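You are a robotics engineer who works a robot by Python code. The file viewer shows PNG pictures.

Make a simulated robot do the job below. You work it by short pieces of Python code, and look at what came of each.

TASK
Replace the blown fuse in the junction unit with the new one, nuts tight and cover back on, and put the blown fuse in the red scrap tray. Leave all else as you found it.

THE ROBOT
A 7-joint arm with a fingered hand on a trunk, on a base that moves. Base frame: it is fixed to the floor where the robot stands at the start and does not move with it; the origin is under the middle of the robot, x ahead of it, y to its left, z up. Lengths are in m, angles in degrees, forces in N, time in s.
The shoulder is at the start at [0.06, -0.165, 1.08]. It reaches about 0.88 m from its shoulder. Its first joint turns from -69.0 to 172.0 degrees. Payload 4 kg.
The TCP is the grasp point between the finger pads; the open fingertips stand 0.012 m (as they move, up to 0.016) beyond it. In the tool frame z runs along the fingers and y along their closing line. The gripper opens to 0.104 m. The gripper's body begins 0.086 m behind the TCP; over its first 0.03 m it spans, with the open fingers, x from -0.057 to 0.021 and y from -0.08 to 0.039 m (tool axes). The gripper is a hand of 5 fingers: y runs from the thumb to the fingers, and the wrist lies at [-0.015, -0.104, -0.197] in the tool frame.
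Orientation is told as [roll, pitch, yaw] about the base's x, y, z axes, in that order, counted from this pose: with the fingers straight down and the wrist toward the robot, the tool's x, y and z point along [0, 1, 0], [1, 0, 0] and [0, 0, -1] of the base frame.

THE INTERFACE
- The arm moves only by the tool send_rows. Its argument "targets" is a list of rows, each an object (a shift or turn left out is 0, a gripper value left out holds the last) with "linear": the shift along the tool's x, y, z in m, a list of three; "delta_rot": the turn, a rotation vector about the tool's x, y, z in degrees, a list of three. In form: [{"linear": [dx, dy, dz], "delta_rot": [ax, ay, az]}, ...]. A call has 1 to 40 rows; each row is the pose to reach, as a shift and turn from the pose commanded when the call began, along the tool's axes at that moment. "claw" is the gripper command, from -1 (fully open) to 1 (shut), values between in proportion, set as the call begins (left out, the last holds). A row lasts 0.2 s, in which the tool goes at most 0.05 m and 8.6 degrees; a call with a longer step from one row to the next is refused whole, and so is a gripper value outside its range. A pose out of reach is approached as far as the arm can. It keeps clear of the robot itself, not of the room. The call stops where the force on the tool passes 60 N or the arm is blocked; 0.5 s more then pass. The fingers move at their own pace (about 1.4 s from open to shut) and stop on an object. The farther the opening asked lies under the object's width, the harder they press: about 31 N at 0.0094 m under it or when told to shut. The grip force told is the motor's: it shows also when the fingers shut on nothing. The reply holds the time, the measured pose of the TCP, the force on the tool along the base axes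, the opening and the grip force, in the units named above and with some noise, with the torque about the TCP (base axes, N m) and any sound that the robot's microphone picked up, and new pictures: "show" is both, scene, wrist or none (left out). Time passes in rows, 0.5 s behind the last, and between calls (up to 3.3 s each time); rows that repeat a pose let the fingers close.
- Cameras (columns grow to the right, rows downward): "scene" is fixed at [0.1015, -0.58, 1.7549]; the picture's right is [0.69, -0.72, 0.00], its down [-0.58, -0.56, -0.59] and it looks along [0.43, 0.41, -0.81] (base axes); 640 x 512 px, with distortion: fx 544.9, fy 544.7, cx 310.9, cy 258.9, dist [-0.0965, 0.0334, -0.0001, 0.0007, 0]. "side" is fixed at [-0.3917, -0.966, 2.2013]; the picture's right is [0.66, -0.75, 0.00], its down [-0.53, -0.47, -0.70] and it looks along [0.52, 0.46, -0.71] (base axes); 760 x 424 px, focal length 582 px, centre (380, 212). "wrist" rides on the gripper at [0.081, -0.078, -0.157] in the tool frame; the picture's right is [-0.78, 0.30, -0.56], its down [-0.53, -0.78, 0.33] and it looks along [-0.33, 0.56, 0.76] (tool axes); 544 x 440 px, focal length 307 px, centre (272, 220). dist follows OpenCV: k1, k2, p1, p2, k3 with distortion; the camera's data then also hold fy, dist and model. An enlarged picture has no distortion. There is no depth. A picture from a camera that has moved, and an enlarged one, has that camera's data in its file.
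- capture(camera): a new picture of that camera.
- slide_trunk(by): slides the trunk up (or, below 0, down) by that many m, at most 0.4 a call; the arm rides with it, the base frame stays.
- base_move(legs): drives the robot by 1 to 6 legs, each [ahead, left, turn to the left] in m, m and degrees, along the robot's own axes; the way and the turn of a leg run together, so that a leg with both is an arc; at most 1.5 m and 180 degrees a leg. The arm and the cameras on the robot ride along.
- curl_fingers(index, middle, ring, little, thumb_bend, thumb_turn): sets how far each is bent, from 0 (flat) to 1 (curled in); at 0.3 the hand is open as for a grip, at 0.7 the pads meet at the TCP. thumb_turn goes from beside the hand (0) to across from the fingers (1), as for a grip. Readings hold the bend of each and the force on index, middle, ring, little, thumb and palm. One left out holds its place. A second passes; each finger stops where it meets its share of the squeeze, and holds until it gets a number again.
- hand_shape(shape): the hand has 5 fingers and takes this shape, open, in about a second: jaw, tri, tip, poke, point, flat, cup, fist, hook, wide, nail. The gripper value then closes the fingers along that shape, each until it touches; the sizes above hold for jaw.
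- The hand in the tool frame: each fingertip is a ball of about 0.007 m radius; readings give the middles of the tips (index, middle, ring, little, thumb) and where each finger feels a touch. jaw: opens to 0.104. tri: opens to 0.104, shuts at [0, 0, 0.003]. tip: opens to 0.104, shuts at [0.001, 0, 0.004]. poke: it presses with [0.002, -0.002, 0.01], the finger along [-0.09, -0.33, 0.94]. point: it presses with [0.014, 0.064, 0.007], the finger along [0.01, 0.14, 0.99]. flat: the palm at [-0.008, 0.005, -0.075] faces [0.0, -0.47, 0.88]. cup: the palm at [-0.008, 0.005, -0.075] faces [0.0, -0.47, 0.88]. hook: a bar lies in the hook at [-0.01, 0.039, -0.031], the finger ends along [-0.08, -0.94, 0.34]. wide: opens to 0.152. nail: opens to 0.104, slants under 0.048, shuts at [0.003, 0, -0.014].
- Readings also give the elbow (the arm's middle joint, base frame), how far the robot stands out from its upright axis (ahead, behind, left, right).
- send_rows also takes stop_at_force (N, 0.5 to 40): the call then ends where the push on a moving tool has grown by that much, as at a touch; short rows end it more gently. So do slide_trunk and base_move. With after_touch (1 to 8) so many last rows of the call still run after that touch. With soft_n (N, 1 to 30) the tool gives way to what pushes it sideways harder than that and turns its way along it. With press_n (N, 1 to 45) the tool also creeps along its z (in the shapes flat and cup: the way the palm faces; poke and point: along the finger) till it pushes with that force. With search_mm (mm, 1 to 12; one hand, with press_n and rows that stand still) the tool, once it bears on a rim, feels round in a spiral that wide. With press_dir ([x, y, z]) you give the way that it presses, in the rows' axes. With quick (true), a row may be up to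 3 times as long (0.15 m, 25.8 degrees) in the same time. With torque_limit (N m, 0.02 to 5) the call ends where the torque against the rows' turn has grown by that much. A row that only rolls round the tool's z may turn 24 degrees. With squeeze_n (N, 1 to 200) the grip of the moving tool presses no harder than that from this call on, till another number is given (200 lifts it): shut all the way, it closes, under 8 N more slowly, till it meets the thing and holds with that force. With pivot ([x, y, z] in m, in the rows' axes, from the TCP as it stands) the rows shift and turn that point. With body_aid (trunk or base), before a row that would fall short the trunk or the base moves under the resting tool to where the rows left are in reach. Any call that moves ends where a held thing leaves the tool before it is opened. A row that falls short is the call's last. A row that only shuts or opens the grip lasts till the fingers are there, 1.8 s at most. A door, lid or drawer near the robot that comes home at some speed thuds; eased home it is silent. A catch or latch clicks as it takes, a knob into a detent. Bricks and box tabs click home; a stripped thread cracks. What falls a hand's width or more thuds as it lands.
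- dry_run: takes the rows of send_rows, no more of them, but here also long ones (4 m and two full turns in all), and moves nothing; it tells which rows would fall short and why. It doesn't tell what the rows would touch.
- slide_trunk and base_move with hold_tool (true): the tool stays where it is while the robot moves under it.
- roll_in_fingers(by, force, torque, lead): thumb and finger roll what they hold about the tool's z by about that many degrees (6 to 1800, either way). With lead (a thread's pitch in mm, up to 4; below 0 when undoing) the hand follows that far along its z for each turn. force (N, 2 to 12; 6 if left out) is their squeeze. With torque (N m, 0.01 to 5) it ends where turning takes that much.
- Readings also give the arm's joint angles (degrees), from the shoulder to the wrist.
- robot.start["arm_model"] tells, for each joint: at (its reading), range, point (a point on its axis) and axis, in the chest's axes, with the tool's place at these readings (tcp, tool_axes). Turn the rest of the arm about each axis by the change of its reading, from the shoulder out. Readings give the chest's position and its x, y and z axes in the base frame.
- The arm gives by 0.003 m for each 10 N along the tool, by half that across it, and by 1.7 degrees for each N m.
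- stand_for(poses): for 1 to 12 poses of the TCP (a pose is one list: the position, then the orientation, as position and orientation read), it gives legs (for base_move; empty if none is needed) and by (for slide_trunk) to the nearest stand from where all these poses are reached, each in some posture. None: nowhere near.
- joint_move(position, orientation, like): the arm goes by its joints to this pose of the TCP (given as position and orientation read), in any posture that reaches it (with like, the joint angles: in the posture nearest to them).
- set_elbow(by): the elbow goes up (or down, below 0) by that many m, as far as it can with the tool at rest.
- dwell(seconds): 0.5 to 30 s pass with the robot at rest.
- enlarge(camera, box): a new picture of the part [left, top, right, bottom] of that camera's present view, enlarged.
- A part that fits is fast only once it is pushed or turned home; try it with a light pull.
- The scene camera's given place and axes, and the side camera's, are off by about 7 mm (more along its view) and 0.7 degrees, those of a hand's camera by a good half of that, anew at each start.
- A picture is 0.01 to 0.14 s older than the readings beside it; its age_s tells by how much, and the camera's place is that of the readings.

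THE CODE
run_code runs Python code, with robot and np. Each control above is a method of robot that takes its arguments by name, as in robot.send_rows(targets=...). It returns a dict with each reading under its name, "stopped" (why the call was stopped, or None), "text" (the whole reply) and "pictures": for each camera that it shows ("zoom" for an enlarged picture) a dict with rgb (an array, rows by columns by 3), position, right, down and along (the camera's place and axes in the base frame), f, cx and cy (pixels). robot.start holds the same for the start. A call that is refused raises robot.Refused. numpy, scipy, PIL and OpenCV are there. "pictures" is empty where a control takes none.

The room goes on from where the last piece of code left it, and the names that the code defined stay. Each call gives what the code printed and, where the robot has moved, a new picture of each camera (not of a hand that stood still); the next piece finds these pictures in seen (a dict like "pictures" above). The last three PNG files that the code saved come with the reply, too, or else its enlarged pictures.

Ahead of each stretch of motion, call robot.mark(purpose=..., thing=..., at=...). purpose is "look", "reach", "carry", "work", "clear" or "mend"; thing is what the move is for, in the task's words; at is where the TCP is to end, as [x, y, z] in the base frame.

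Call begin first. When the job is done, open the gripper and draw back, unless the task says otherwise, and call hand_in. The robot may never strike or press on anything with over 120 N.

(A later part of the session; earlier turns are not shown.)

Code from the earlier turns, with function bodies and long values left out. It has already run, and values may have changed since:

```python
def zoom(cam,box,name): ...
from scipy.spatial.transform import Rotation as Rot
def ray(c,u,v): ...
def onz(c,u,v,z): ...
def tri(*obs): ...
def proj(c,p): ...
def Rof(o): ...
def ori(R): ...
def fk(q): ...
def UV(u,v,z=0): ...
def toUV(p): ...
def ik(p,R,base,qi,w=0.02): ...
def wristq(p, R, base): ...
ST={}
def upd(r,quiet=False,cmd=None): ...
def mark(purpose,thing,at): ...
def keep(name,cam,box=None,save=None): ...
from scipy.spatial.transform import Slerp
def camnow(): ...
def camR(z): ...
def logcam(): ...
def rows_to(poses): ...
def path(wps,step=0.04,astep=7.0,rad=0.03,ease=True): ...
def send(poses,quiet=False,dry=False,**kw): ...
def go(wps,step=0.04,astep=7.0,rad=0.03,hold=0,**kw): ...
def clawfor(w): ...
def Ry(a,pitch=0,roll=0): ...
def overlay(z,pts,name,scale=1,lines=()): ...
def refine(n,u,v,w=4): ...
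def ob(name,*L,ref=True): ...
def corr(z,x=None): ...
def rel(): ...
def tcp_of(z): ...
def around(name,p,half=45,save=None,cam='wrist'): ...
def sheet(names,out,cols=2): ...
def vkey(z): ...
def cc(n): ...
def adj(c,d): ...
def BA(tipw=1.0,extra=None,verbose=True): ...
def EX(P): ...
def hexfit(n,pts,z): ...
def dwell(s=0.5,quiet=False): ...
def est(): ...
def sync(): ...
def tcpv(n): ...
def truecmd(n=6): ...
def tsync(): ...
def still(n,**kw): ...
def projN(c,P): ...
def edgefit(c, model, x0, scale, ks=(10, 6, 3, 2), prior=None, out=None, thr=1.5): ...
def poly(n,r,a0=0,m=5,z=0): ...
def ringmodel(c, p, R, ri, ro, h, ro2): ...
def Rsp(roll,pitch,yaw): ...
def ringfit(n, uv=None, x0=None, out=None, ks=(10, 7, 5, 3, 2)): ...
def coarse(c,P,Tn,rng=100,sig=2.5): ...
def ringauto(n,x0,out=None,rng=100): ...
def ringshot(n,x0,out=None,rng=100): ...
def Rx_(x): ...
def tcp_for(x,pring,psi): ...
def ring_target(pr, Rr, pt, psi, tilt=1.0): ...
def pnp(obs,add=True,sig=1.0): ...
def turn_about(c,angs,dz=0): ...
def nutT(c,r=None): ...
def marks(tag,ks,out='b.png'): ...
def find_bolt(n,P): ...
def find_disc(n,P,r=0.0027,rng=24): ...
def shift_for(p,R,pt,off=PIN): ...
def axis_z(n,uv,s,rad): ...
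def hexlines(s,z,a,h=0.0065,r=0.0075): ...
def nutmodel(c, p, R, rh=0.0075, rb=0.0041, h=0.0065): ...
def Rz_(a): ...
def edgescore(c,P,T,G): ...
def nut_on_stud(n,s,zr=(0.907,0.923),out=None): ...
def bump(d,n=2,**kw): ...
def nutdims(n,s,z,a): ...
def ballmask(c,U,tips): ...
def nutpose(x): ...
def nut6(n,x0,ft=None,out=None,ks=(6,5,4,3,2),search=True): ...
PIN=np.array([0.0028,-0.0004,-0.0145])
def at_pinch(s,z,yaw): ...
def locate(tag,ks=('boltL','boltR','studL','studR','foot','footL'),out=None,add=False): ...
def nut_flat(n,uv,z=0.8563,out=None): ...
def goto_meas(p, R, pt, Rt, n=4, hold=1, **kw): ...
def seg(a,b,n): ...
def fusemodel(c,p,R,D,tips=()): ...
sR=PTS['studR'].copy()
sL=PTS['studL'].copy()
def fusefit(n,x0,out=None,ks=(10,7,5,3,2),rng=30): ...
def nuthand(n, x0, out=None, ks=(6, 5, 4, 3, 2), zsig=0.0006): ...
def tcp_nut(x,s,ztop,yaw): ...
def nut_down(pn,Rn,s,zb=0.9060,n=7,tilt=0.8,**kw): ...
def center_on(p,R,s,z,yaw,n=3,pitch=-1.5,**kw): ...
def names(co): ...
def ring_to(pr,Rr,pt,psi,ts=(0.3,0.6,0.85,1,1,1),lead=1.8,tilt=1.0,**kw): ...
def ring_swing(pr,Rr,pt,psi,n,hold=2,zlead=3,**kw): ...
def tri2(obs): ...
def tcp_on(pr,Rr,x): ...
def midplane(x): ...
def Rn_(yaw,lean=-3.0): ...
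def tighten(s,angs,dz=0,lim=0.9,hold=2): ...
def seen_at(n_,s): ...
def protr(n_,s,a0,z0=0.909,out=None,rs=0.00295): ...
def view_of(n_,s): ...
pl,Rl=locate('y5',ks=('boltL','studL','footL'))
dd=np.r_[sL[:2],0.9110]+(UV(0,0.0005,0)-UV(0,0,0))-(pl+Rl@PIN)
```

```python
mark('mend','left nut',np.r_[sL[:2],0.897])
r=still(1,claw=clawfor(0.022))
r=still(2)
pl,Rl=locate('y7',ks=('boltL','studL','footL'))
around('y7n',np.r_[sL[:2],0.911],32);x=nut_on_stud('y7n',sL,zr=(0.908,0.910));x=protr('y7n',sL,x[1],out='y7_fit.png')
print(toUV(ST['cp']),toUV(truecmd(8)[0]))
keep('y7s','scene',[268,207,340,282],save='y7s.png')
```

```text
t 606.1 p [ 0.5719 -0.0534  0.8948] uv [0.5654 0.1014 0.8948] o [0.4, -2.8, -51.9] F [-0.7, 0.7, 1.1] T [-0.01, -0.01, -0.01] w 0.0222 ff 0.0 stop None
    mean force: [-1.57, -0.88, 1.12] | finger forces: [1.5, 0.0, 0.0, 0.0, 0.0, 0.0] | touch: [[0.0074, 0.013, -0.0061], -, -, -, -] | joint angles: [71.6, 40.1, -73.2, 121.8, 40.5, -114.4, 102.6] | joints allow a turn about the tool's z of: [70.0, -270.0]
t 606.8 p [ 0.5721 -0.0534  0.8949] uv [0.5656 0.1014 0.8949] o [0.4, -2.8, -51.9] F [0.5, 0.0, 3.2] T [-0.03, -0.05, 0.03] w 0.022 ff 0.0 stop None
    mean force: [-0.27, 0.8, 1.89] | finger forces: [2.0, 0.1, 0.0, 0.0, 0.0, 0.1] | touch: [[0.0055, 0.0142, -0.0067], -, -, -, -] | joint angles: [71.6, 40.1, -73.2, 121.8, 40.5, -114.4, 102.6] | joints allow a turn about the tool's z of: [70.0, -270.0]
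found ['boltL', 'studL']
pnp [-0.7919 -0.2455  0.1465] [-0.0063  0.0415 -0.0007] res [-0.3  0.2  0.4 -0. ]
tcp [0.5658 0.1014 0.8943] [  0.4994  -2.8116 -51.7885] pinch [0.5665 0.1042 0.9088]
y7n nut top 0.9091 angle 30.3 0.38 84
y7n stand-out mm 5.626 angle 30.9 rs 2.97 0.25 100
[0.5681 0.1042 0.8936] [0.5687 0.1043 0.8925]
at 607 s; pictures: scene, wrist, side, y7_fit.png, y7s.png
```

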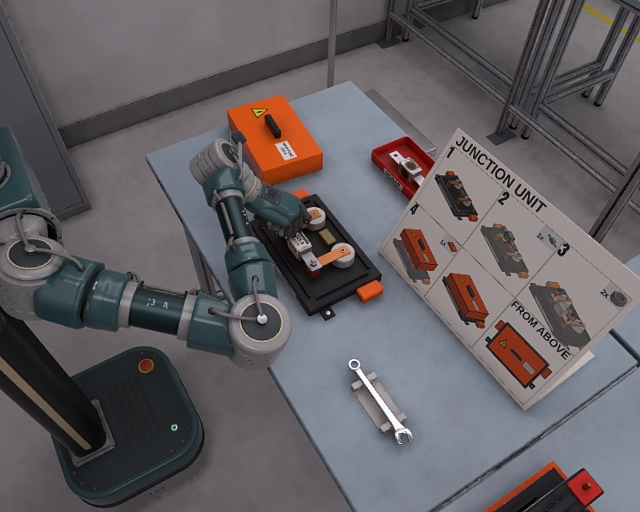

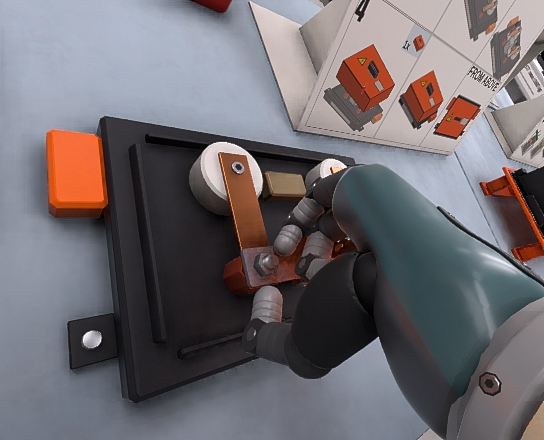

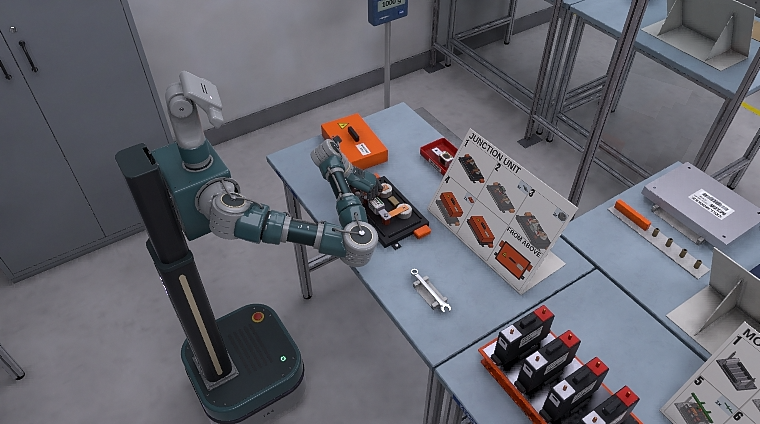

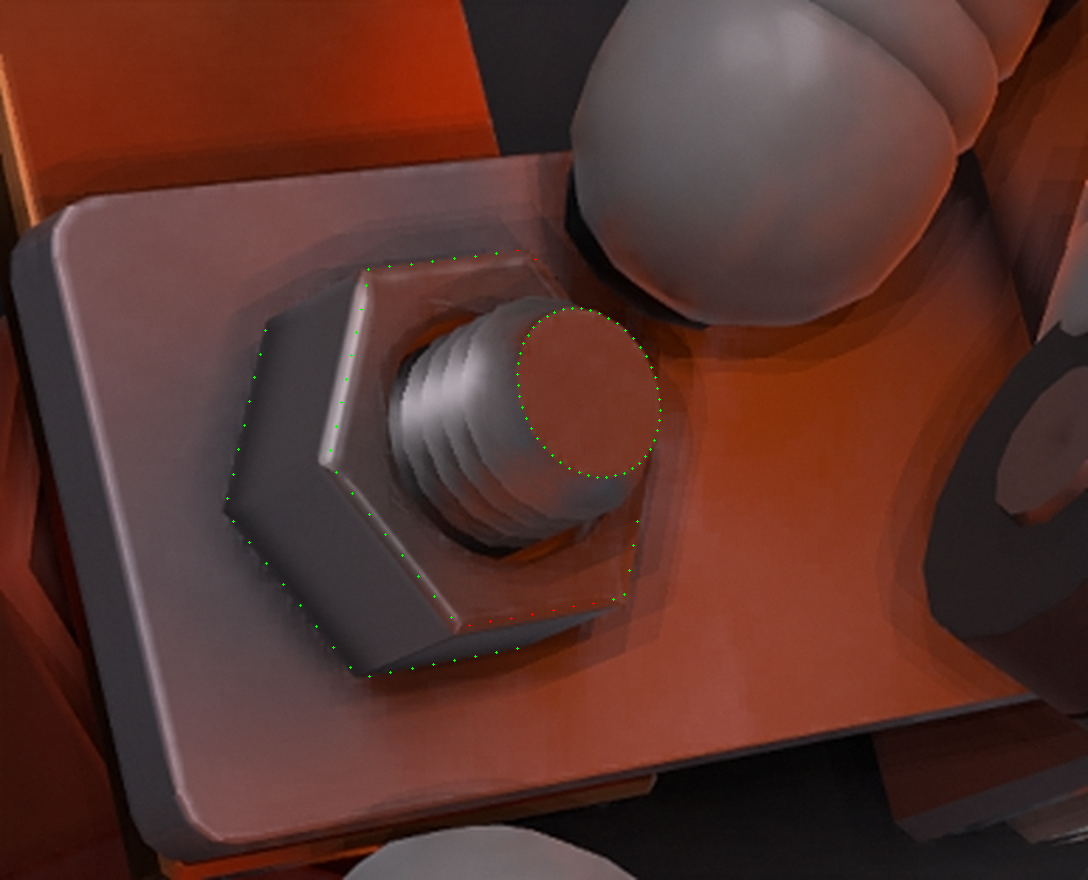

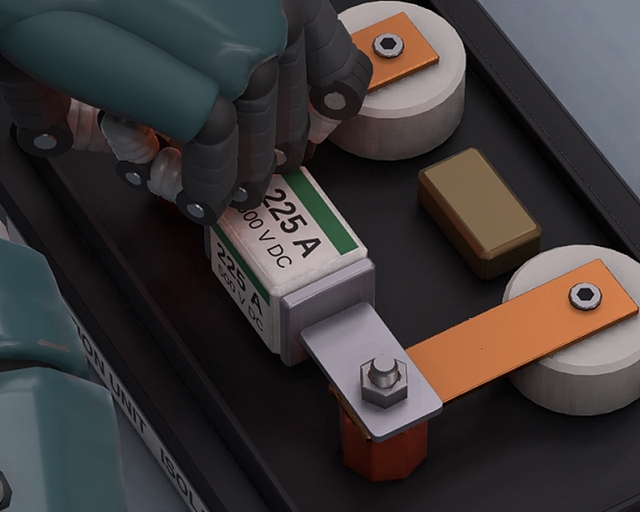

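```python
tsync()
Rh=Rn_(1.0);pt=np.r_[sL[:2],0.9145]-Rh@PIN
# measured -> wanted, lifting first
D=Rh@Rl.T;tp=pt+D@(ST['cp']-pl)*[1,1,0]+[0,0,0.0];tR=D@ST['cR']
pa,Ra=ST['cp'].copy(),ST['cR'].copy();s_=Slerp([0,1],Rot.from_matrix([Ra,tR]))
ps=[(pa+[0,0,0.005],Ra)]+[(np.r_[(pa+(tp-pa)*min(1,t*1.5))[:2],tp[2]],s_(t).as_matrix()) for t in (0.15,0.35,0.55,0.75,0.9,1,1,1)]
send(ps)
pl,Rl=locate('y8',ks=('boltL','studL','footL'))
print(toUV(ST['cp']))
```

```text
t 608.8 p [ 0.5808 -0.0486  0.9006] uv [0.5727 0.1084 0.9006] o [-0.4, -2.9, -14.3] F [-0.2, 1.0, 0.7] T [-0.01, 0.0, -0.02] w 0.0232 ff 0.0 stop None
    mean force: [0.29, 0.38, 0.25] | finger forces: [0.0, 0.0, 0.0, 0.0, 0.0, 0.0] | joint angles: [74.0, 52.4, -74.2, 125.4, 46.2, -84.2, 69.3] | joints allow a turn about the tool's z of: [100.0, -230.0]
found ['boltL', 'studL']
pnp [-0.2304  0.1626  0.4105] [-0.003  -0.0138  0.0256] res [-0.1 -0.6  0.1  0.5]
tcp [0.5729 0.1077 0.901 ] [ -0.4667  -2.7123 -14.161 ] pinch [0.5717 0.1106 0.9154]
[0.5733 0.1088 0.9   ]
at 609 s; pictures: scene, wrist, side, 2014_zoom.png, 2016_zoom.png, 2018_zoom.png
```

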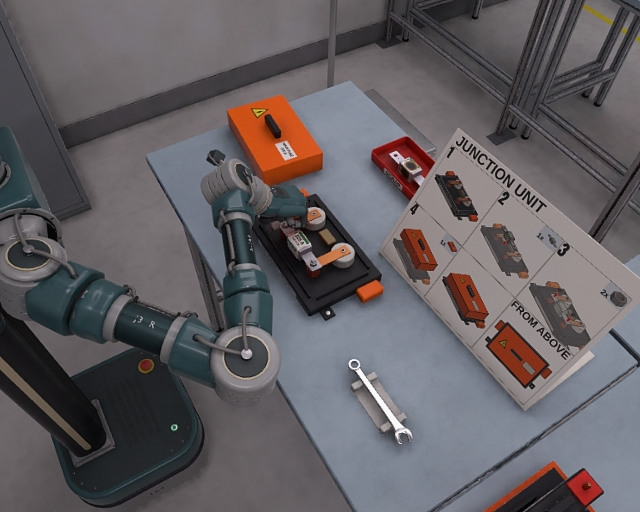

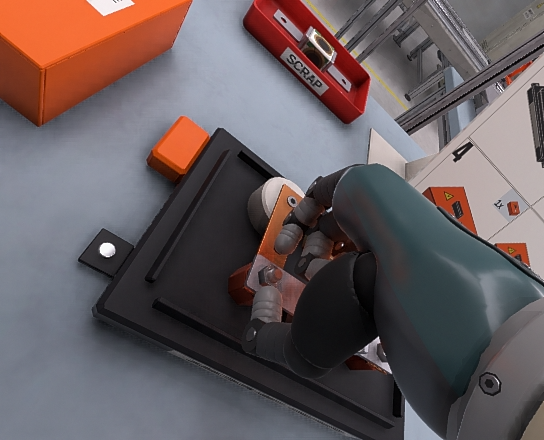

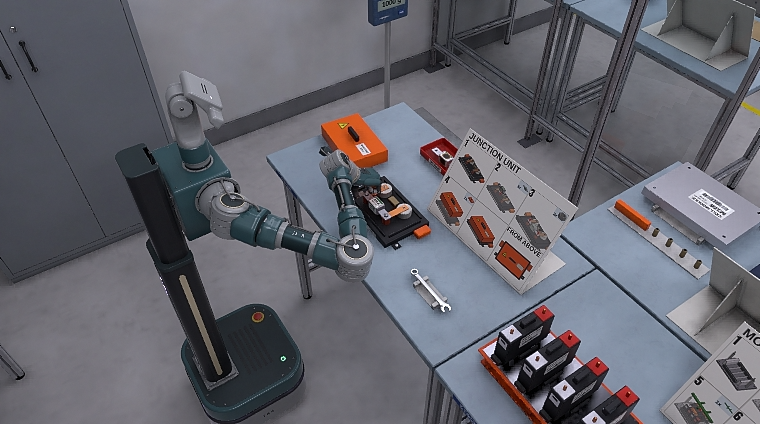

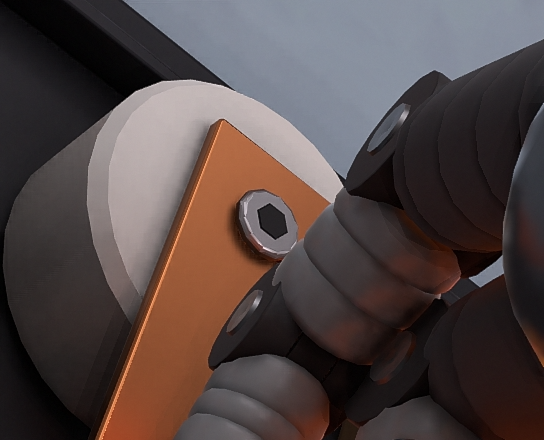

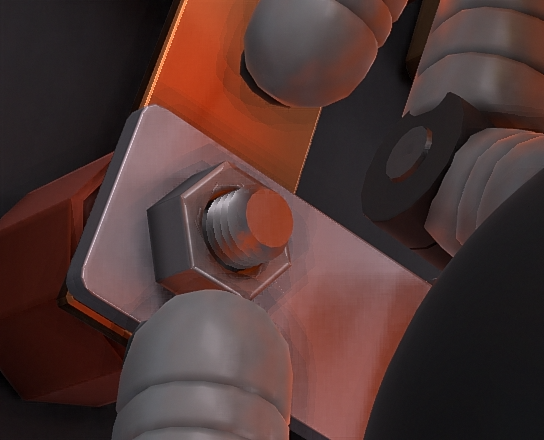

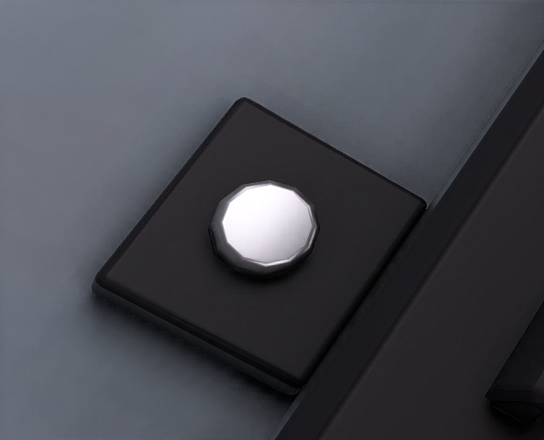

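```python
dd=np.r_[sL[:2],0.9118]+(UV(0,0.0005,0)-UV(0,0,0))-(pl+Rl@PIN)
send([(ST['cp']+dd,ST['cR'])]*3)
pl,Rl=locate('y9',ks=('boltL','studL','footL'))
keep('y9n','wrist',[226,220,336,309],save='y9n.png')
```

```text
t 609.5 p [ 0.5798 -0.0507  0.8971] uv [0.5723 0.1061 0.8971] o [-0.3, -2.7, -14.3] F [-0.5, -0.2, 0.4] T [0.04, 0.02, 0.02] w 0.0232 ff 0.0 stop None
    mean force: [0.31, -0.18, -0.19] | finger forces: [0.0, 0.0, 0.0, 0.0, 0.0, 0.0] | joint angles: [73.4, 52.8, -74.4, 125.5, 45.6, -83.7, 69.4] | joints allow a turn about the tool's z of: [100.0, -230.0]
found ['boltL', 'studL']
pnp [-1.0244 -0.161   0.1745] [-0.0036  0.0249  0.0155] res [-0.4 -0.4  0.4  0.5]
tcp [0.5722 0.1057 0.8964] [ -0.3277  -2.7403 -14.2562] pinch [0.5711 0.1085 0.9108]
at 610 s; pictures: scene, wrist, side, y9n.png
```

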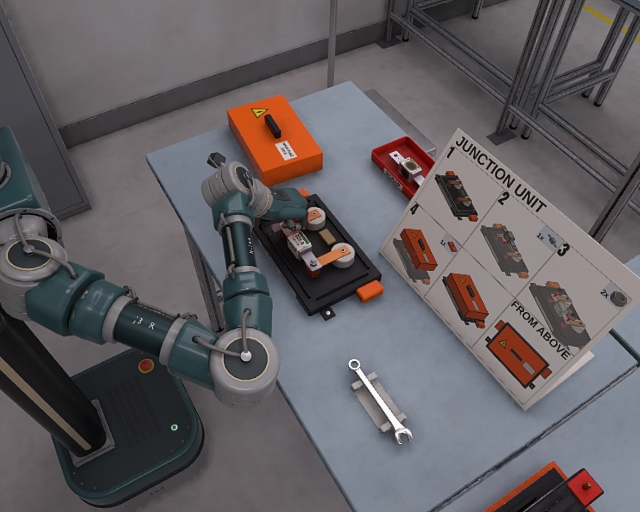

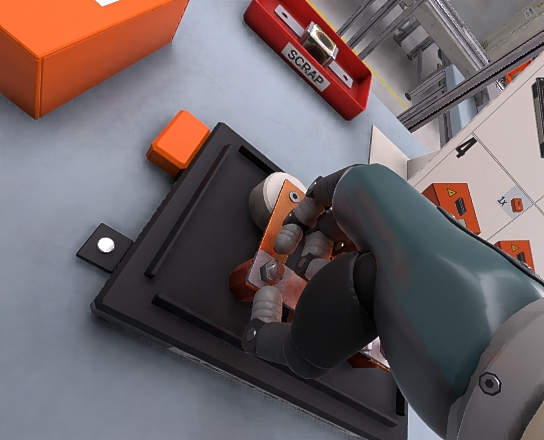

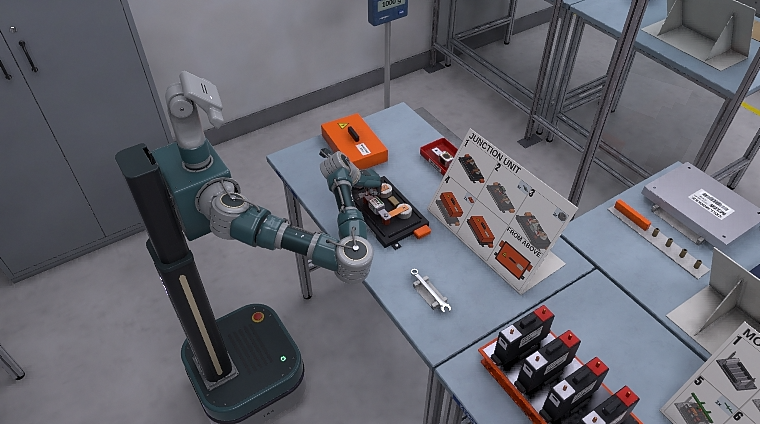

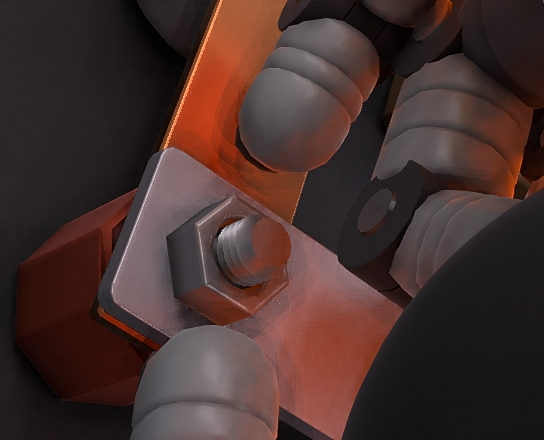

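```python
mark('work','left nut',ST['cp'])
r=still(1,claw=1,squeeze_n=200)
r=still(4)
keep('y10n','wrist',[226,220,336,309],save='y10n.png')
if r['gripper_width']<0.0095 and not r['stopped']:
    r=tighten(sL,list(-3.0*np.arange(1,13)),dz=-0.0015,lim=0.5)
    keep('y11n','wrist',[226,220,336,309],save='y11n.png')
```

```text
t 611.0 p [ 0.5811 -0.0517  0.8964] uv [0.5738 0.1055 0.8964] o [-0.3, -2.8, -14.2] F [0.9, -0.1, 2.3] T [0.03, 0.02, 0.02] w 0.0067 ff 31.2 stop None
    mean force: [0.57, -0.38, 0.61] | finger forces: [26.2, 0.0, 0.1, 0.0, 25.3, 0.0] | touch: [[-0.0006, 0.0047, -0.0076], -, -, -, [-0.0001, -0.0082, -0.0076]] | joint angles: [73.5, 52.8, -74.3, 125.4, 45.8, -83.6, 69.2] | joints allow a turn about the tool's z of: [100.0, -230.0]
t 612.0 p [ 0.5811 -0.0516  0.8965] uv [0.5738 0.1056 0.8965] o [-0.3, -2.7, -14.2] F [1.2, 1.3, 2.1] T [0.02, 0.01, 0.03] w 0.0067 ff 31.0 stop None
    mean force: [0.74, 0.06, 2.85] | finger forces: [26.9, 0.0, 0.0, 0.1, 26.2, 0.0] | touch: [[-0.0002, 0.0045, -0.008], -, -, -, [-0.0002, -0.008, -0.008]] | joint angles: [73.5, 52.8, -74.3, 125.4, 45.9, -83.6, 69.2] | joints allow a turn about the tool's z of: [100.0, -230.0]
t 614.9 p [ 0.5814 -0.0501  0.8977] uv [0.5736 0.1071 0.8977] o [0.2, -3.0, -49.6] F [5.8, 5.7, 5.1] T [-0.03, 0.06, 0.28] w 0.006 ff 30.9 stop None
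    mean force: [4.39, 4.37, 5.22] | finger forces: [37.6, 0.0, 0.1, 0.0, 34.1, 0.1] | touch: [[0.0, 0.0058, -0.0072], -, -, -, [-0.0001, -0.0096, -0.0079]] | joint angles: [77.3, 40.5, -78.3, 120.8, 43.9, -110.6, 103.1] | joints allow a turn about the tool's z of: [70.0, -260.0]
[0.0038, 0.0108, -0.0122] [-0.0035, -0.0124, -0.0151] nut torque [ 0.0614 -0.0478  0.2966]
at 615 s; pictures: scene, wrist, side, y10n.png, y11n.png
```

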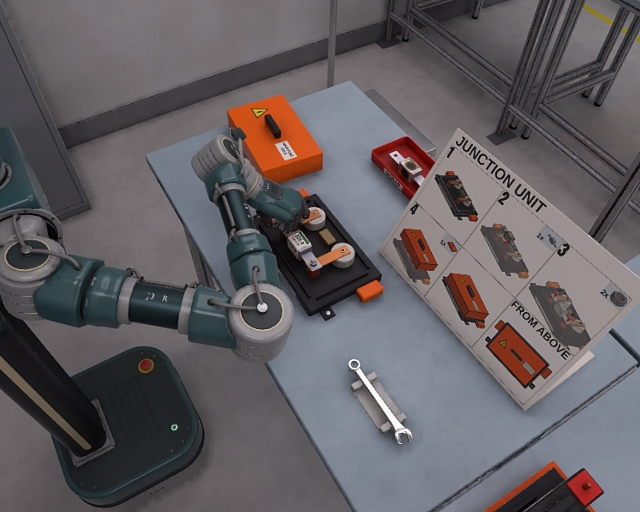

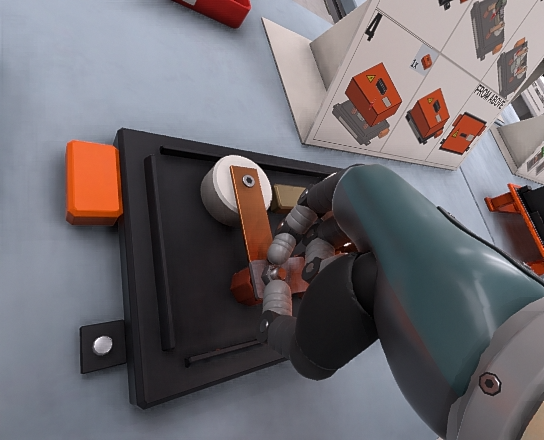

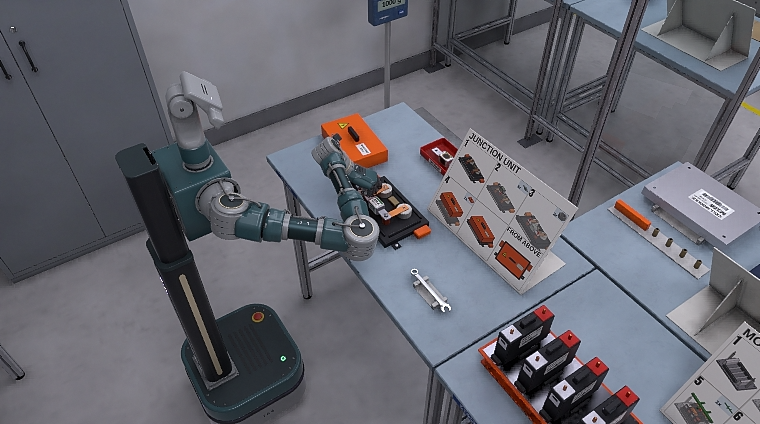

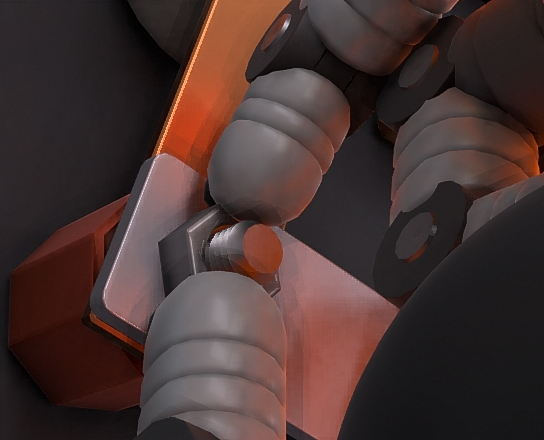

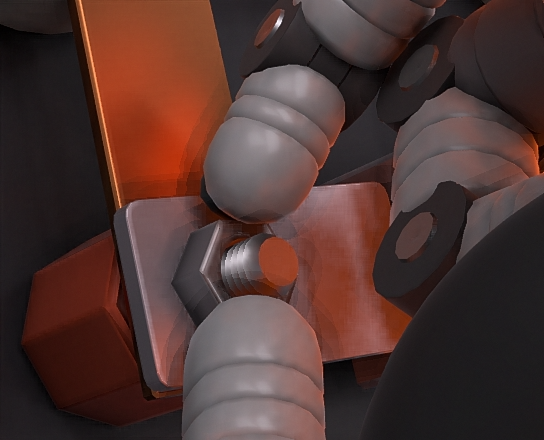

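```python
r=still(1,claw=clawfor(0.022))
r=still(2)
pl,Rl=locate('y12',ks=('boltL','studL','footL'))
around('y12n',np.r_[sL[:2],0.911],32);x=nut_on_stud('y12n',sL,zr=(0.908,0.910));x=protr('y12n',sL,x[1],out='y12_fit.png')
print(toUV(ST['cp']),toUV(truecmd(8)[0]))
```

```text
t 617.7 p [ 0.5821 -0.0488  0.8982] uv [0.574  0.1085 0.8982] o [0.1, -2.8, -48.7] F [-0.6, -0.1, 0.7] T [-0.02, 0.0, 0.01] w 0.0223 ff 0.1 stop None
    mean force: [-0.09, 0.34, -0.27] | finger forces: [0.0, 0.1, 0.0, 0.0, 0.0, 0.0] | joint angles: [77.3, 40.4, -78.1, 120.8, 44.3, -110.3, 102.4] | joints allow a turn about the tool's z of: [70.0, -260.0]
t 618.2 p [ 0.5821 -0.0488  0.8982] uv [0.574  0.1085 0.8982] o [0.1, -2.8, -48.7] F [-1.6, -0.7, 0.8] T [0.02, 0.04, -0.01] w 0.0222 ff 0.1 stop None
    mean force: [-0.25, 0.16, 0.07] | finger forces: [0.0, 0.1, 0.0, 0.0, 0.0, 0.0] | joint angles: [77.3, 40.4, -78.1, 120.8, 44.3, -110.3, 102.4] | joints allow a turn about the tool's z of: [70.0, -260.0]
found ['boltL', 'studL']
pnp [-0.3575  0.5818 -0.1559] [0.0395 0.0349 0.0234] res [-0.6  0.   0.4  0.1]
tcp [0.5729 0.1081 0.8987] [  0.0566  -2.6548 -48.7485] pinch [0.5736 0.111  0.9131]
y12n nut top 0.9084 angle 22.7 0.37 79
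y12n stand-out mm 5.363 angle 23.9 rs 2.97 0.24 91
[0.572  0.1056 0.8949] [0.5725 0.105  0.8948]
at 618 s; pictures: scene, wrist, side, y12_fit.png
```

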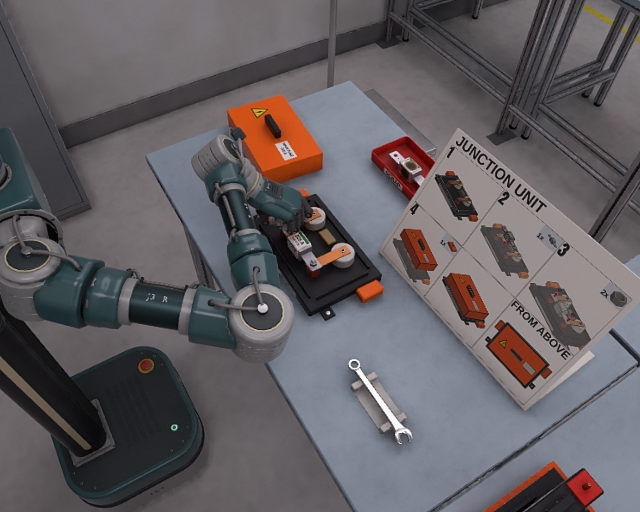

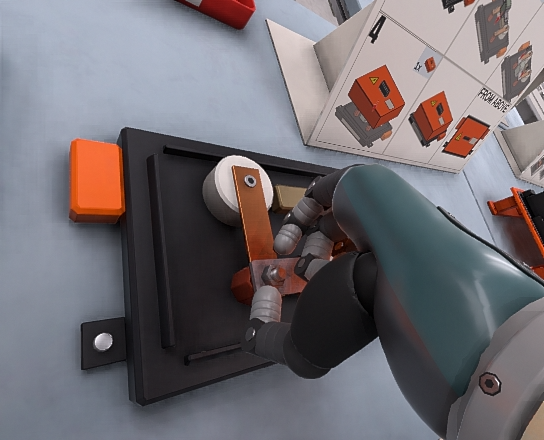

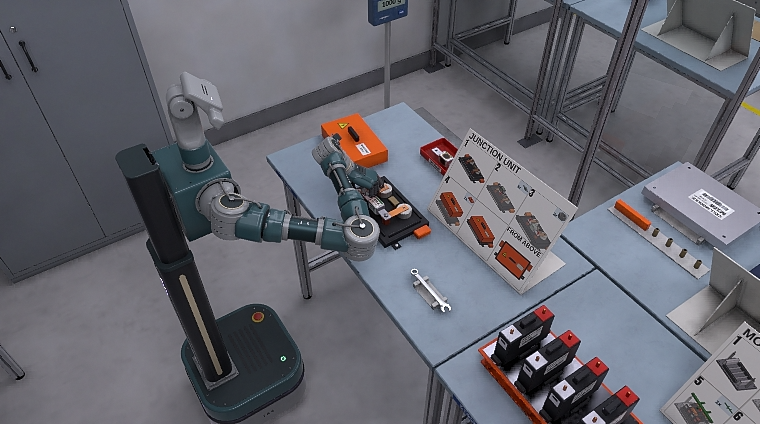

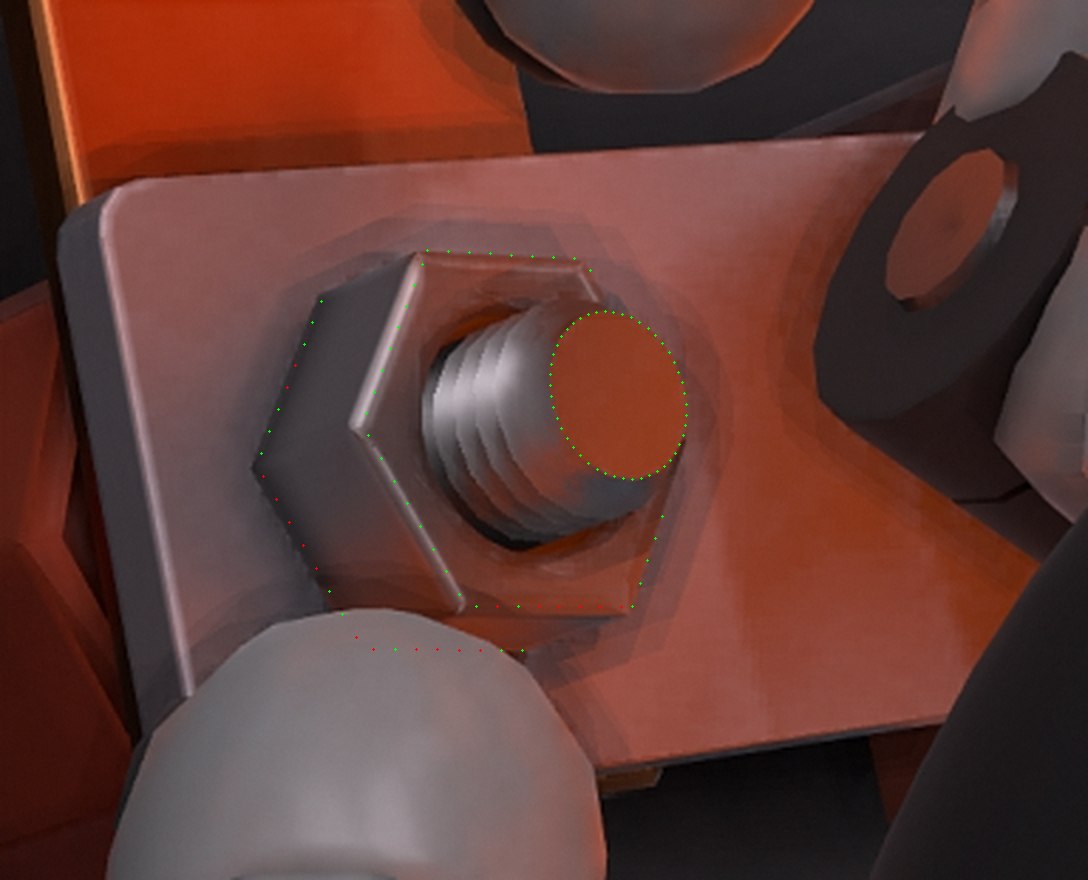

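```python
import inspect, linecache
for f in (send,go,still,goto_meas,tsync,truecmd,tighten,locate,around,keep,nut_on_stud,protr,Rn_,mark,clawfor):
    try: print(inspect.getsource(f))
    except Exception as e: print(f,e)
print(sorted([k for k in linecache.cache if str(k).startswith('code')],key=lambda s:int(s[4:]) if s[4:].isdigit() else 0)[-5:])
print(toUV(ST['p']),toUV(ST['cp']))
```

```text
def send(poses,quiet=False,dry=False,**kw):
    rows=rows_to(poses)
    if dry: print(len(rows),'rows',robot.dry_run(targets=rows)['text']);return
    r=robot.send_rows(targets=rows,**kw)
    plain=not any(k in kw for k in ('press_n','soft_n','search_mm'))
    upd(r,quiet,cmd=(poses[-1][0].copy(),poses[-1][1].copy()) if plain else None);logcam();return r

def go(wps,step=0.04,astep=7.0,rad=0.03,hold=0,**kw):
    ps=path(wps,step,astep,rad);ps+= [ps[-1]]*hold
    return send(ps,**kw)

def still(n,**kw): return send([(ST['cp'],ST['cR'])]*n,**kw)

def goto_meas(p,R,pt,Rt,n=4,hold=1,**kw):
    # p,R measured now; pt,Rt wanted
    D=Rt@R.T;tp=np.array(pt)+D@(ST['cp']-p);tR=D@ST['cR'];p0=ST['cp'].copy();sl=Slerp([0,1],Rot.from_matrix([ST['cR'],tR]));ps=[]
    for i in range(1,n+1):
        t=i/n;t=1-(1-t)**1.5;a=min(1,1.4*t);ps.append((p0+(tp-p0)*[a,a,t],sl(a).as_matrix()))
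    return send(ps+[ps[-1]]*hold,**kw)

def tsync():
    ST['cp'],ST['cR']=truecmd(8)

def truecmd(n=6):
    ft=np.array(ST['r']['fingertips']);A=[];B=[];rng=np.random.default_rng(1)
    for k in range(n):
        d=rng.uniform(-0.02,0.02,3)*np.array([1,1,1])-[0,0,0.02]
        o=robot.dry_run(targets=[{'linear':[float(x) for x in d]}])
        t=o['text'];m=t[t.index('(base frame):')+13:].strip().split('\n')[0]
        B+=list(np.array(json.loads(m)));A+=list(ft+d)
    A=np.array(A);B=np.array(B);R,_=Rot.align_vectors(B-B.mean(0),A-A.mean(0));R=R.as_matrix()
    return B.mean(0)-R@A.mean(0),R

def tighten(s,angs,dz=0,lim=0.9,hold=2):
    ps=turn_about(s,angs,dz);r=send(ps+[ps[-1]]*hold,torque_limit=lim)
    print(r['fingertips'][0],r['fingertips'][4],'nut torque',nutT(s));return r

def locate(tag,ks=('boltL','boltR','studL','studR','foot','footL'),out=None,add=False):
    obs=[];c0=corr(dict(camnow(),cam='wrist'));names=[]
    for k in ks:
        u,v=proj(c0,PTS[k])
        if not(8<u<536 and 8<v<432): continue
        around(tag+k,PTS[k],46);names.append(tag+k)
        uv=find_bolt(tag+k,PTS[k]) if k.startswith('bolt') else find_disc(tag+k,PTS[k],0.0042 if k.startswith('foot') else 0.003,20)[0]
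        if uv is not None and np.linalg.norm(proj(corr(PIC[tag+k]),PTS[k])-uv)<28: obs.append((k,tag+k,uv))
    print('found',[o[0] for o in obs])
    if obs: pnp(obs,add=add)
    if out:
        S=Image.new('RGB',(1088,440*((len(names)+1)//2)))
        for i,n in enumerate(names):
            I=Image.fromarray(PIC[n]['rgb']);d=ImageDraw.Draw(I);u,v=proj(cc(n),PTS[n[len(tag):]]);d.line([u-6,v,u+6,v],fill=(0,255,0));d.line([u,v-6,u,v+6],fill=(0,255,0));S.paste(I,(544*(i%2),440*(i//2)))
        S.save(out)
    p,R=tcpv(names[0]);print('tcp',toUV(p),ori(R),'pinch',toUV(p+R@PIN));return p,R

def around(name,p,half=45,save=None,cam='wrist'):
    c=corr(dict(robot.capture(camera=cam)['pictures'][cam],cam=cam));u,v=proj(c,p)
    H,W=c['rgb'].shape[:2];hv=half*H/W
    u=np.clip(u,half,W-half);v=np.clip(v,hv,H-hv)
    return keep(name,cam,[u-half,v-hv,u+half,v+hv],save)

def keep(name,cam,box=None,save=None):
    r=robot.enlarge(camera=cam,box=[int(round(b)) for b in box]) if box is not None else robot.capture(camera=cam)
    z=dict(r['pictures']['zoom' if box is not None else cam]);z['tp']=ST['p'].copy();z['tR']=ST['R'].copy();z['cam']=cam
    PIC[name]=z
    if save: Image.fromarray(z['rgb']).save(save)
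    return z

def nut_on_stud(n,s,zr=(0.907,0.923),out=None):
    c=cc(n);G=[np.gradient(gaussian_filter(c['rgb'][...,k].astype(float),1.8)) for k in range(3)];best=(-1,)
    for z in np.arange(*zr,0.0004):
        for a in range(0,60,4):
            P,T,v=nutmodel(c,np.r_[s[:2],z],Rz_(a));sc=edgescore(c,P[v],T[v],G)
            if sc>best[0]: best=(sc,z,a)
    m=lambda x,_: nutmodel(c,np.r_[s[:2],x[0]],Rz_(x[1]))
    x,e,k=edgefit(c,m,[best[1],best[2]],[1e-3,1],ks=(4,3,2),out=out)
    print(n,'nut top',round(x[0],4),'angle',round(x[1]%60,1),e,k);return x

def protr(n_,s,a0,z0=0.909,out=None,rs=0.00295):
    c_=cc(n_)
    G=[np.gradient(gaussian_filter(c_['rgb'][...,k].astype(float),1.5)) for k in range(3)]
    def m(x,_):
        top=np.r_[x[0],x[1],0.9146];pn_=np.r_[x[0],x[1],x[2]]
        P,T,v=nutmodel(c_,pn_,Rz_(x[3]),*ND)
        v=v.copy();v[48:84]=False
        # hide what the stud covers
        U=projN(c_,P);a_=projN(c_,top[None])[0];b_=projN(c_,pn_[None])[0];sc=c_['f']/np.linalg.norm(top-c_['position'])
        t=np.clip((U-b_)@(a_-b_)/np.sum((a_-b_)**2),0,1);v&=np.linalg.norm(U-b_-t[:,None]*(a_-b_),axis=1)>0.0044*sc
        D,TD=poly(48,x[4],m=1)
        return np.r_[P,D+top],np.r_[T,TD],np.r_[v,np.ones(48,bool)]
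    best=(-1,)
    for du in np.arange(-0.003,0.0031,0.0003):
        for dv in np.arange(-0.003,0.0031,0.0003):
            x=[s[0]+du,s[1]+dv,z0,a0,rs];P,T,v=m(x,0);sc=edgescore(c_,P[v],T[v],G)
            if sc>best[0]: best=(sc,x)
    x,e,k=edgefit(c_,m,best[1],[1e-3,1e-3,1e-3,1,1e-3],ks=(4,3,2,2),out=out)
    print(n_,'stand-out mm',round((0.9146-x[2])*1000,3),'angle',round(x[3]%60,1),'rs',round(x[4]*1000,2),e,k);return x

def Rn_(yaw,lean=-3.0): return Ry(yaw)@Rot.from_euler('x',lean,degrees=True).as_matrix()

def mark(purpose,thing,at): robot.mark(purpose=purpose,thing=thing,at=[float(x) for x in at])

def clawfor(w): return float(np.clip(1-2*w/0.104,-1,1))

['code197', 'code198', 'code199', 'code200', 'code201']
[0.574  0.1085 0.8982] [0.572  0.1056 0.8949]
at 618 s; pictures: none, as the robot has not moved
```

```python
ks=sorted([k for k in linecache.cache if str(k).startswith('code')],key=lambda s:int(s[4:]) if s[4:].isdigit() else 0)
print(len(ks),ks[:3])
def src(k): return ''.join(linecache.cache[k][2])
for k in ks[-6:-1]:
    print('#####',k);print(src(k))
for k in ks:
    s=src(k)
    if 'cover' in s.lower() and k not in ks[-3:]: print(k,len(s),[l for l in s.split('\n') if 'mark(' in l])
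```

```text
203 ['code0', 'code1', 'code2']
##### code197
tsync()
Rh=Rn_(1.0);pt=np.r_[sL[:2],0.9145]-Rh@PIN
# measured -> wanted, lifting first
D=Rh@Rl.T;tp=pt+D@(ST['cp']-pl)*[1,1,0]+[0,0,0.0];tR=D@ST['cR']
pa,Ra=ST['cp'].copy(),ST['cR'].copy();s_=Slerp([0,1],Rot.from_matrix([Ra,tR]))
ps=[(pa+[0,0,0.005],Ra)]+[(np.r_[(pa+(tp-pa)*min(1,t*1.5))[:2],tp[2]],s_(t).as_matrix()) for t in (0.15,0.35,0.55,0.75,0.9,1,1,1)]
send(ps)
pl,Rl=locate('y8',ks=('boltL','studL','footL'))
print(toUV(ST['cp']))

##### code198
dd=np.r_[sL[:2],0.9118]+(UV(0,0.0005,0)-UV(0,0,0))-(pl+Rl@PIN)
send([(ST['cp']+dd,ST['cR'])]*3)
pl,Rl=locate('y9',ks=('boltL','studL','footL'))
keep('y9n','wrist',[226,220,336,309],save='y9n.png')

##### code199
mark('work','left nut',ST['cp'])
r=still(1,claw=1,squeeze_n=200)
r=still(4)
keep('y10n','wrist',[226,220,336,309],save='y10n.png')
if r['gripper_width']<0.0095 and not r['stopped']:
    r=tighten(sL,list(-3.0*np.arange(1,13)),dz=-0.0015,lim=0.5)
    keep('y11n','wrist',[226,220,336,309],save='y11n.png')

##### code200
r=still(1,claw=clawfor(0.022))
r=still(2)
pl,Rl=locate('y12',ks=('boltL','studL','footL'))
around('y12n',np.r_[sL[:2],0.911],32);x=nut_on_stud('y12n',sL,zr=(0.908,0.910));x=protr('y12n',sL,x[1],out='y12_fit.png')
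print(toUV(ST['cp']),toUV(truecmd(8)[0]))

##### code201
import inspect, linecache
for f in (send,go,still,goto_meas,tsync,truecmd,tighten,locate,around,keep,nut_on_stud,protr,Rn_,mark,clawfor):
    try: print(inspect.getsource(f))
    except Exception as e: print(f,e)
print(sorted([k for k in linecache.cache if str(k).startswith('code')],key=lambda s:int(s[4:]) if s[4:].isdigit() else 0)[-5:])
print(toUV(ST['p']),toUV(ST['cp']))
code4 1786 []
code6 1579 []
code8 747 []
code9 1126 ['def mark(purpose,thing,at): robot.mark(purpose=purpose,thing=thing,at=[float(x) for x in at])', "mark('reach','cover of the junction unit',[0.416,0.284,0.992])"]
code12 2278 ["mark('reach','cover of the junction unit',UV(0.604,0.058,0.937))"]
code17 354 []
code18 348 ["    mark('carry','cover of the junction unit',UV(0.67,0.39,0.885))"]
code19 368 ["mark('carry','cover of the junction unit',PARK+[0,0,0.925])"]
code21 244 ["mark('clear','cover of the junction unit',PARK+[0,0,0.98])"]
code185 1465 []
at 618 s; pictures: none, as the robot has not moved
```

```python
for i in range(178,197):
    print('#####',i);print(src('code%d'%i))
keep('z0','wrist',save='a.png');around('z0n',np.r_[sL[:2],0.911],50,'b.png');keep('z0s','scene',[180,90,440,330],'c.png')
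```

```text
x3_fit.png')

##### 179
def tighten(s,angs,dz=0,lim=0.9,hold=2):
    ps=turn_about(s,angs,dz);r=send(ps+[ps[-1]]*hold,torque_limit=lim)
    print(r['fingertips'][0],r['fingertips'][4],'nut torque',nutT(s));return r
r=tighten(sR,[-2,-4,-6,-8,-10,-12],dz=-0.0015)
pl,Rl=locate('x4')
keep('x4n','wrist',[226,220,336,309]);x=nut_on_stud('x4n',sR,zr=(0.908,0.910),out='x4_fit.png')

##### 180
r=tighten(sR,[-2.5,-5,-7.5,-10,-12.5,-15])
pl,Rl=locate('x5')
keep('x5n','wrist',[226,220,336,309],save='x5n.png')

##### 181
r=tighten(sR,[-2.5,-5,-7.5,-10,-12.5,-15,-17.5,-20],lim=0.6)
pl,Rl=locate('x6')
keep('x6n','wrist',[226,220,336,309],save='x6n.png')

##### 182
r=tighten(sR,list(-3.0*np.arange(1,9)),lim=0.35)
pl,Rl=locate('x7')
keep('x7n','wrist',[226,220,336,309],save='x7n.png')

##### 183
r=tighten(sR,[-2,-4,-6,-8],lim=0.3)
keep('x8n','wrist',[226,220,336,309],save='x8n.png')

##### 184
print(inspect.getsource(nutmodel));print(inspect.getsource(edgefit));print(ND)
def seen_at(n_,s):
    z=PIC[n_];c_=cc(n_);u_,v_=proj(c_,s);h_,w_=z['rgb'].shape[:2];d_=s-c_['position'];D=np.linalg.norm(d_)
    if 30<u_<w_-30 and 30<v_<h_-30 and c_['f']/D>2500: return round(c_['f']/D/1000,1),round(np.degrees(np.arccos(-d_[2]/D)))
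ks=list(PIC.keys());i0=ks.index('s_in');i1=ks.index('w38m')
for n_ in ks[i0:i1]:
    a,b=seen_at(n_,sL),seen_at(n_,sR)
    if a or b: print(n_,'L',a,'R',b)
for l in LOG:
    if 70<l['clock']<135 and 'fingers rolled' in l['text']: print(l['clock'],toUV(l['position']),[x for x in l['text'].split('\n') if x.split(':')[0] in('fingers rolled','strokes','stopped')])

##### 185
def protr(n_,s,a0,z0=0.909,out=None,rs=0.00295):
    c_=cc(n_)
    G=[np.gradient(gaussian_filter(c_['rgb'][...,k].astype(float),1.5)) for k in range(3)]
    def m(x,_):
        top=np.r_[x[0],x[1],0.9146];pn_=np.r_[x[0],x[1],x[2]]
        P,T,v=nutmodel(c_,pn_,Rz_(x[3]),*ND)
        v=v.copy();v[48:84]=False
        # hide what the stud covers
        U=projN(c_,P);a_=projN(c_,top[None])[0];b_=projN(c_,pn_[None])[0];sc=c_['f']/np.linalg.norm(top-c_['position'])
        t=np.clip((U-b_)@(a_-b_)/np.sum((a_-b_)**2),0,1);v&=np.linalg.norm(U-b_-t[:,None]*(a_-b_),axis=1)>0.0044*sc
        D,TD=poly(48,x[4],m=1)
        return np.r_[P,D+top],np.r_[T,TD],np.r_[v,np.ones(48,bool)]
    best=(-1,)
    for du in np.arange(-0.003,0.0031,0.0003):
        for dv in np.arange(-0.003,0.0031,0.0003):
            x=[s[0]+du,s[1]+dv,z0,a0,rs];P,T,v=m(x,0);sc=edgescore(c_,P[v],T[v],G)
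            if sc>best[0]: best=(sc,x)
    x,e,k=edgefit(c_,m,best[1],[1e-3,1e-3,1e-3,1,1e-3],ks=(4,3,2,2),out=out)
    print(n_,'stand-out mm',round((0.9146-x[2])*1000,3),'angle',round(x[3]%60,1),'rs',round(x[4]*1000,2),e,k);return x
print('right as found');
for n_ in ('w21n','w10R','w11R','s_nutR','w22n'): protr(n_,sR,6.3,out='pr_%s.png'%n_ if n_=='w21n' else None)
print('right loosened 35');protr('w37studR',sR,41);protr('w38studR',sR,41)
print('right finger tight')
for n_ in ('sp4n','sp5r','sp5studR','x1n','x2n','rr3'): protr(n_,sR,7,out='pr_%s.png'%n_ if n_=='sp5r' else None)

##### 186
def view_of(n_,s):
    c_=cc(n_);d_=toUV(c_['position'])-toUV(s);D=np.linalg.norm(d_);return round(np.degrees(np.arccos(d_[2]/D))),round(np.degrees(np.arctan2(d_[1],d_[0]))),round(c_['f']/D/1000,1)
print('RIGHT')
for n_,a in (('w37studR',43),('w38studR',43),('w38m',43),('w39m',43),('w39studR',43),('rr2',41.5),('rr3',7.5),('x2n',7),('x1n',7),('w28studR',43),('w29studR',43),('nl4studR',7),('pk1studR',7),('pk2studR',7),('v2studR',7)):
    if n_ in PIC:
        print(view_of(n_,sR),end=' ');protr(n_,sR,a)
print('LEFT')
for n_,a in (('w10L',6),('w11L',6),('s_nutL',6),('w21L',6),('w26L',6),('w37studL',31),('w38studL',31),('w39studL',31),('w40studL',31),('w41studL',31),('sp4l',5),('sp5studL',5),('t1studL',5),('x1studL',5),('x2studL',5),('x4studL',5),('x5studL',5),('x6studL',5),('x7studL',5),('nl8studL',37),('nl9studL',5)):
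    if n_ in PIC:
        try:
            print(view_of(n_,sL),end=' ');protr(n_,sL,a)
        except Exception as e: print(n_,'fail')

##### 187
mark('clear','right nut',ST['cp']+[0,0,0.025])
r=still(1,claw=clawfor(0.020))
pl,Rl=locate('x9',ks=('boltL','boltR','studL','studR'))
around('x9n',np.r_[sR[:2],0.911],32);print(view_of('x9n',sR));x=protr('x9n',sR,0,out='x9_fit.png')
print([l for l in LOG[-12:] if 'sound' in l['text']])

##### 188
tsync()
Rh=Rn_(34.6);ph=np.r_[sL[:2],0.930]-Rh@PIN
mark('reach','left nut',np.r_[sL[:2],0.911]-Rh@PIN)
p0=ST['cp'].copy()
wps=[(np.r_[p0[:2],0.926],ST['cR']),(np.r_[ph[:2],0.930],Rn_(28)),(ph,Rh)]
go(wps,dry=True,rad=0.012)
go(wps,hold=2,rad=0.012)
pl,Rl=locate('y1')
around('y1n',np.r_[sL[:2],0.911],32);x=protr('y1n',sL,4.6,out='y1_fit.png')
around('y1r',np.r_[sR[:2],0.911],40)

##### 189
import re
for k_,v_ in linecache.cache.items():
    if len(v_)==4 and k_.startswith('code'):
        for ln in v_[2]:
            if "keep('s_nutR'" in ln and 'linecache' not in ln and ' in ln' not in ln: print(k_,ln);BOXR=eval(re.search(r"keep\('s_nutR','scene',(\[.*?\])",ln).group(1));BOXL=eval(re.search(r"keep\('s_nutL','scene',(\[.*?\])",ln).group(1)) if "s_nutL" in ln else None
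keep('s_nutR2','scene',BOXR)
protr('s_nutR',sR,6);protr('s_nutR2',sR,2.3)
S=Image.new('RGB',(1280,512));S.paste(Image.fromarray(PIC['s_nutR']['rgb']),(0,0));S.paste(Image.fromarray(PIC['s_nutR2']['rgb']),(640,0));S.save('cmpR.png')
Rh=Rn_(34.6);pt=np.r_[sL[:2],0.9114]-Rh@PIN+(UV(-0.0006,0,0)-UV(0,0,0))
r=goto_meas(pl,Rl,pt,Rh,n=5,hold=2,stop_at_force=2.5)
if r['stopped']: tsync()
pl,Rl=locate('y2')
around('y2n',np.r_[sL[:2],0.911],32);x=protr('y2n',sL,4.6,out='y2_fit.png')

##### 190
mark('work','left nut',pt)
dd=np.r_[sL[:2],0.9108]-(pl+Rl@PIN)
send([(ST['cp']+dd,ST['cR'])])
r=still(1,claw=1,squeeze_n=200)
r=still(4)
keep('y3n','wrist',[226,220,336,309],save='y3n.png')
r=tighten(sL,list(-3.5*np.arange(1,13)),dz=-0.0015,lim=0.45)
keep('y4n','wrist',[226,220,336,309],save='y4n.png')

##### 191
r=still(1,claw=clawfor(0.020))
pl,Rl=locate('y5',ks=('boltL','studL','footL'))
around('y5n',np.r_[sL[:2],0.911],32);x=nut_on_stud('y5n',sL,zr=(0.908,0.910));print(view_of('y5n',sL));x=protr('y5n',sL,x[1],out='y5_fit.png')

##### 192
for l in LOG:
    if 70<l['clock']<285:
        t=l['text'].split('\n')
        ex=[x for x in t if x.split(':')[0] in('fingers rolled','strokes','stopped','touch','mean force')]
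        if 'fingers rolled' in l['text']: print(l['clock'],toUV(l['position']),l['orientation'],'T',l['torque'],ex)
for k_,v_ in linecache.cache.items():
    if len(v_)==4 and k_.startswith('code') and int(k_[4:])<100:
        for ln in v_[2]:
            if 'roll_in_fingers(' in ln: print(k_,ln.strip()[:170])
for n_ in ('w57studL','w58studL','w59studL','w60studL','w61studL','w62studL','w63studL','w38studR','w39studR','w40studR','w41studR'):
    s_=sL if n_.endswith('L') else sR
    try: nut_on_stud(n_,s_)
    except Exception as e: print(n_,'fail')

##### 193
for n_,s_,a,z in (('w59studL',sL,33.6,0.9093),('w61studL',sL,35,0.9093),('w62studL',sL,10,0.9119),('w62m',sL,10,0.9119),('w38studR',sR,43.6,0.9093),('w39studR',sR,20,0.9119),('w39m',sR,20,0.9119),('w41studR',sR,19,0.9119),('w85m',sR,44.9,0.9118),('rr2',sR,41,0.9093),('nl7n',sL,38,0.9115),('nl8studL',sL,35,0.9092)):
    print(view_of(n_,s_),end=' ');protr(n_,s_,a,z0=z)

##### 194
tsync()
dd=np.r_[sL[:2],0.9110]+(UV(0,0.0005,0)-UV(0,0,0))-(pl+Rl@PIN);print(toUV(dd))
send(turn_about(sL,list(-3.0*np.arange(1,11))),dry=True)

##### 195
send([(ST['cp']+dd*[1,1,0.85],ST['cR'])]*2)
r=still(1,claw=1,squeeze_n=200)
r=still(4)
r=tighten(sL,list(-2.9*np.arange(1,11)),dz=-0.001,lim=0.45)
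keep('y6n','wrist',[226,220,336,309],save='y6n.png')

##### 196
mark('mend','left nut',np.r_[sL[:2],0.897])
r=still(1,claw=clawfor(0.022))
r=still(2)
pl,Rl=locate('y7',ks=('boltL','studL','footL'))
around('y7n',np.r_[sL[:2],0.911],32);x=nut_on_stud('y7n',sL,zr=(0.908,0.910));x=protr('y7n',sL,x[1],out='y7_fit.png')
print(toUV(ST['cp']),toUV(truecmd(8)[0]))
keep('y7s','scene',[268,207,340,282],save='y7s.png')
at 618 s; pictures: a.png, b.png, c.png
```

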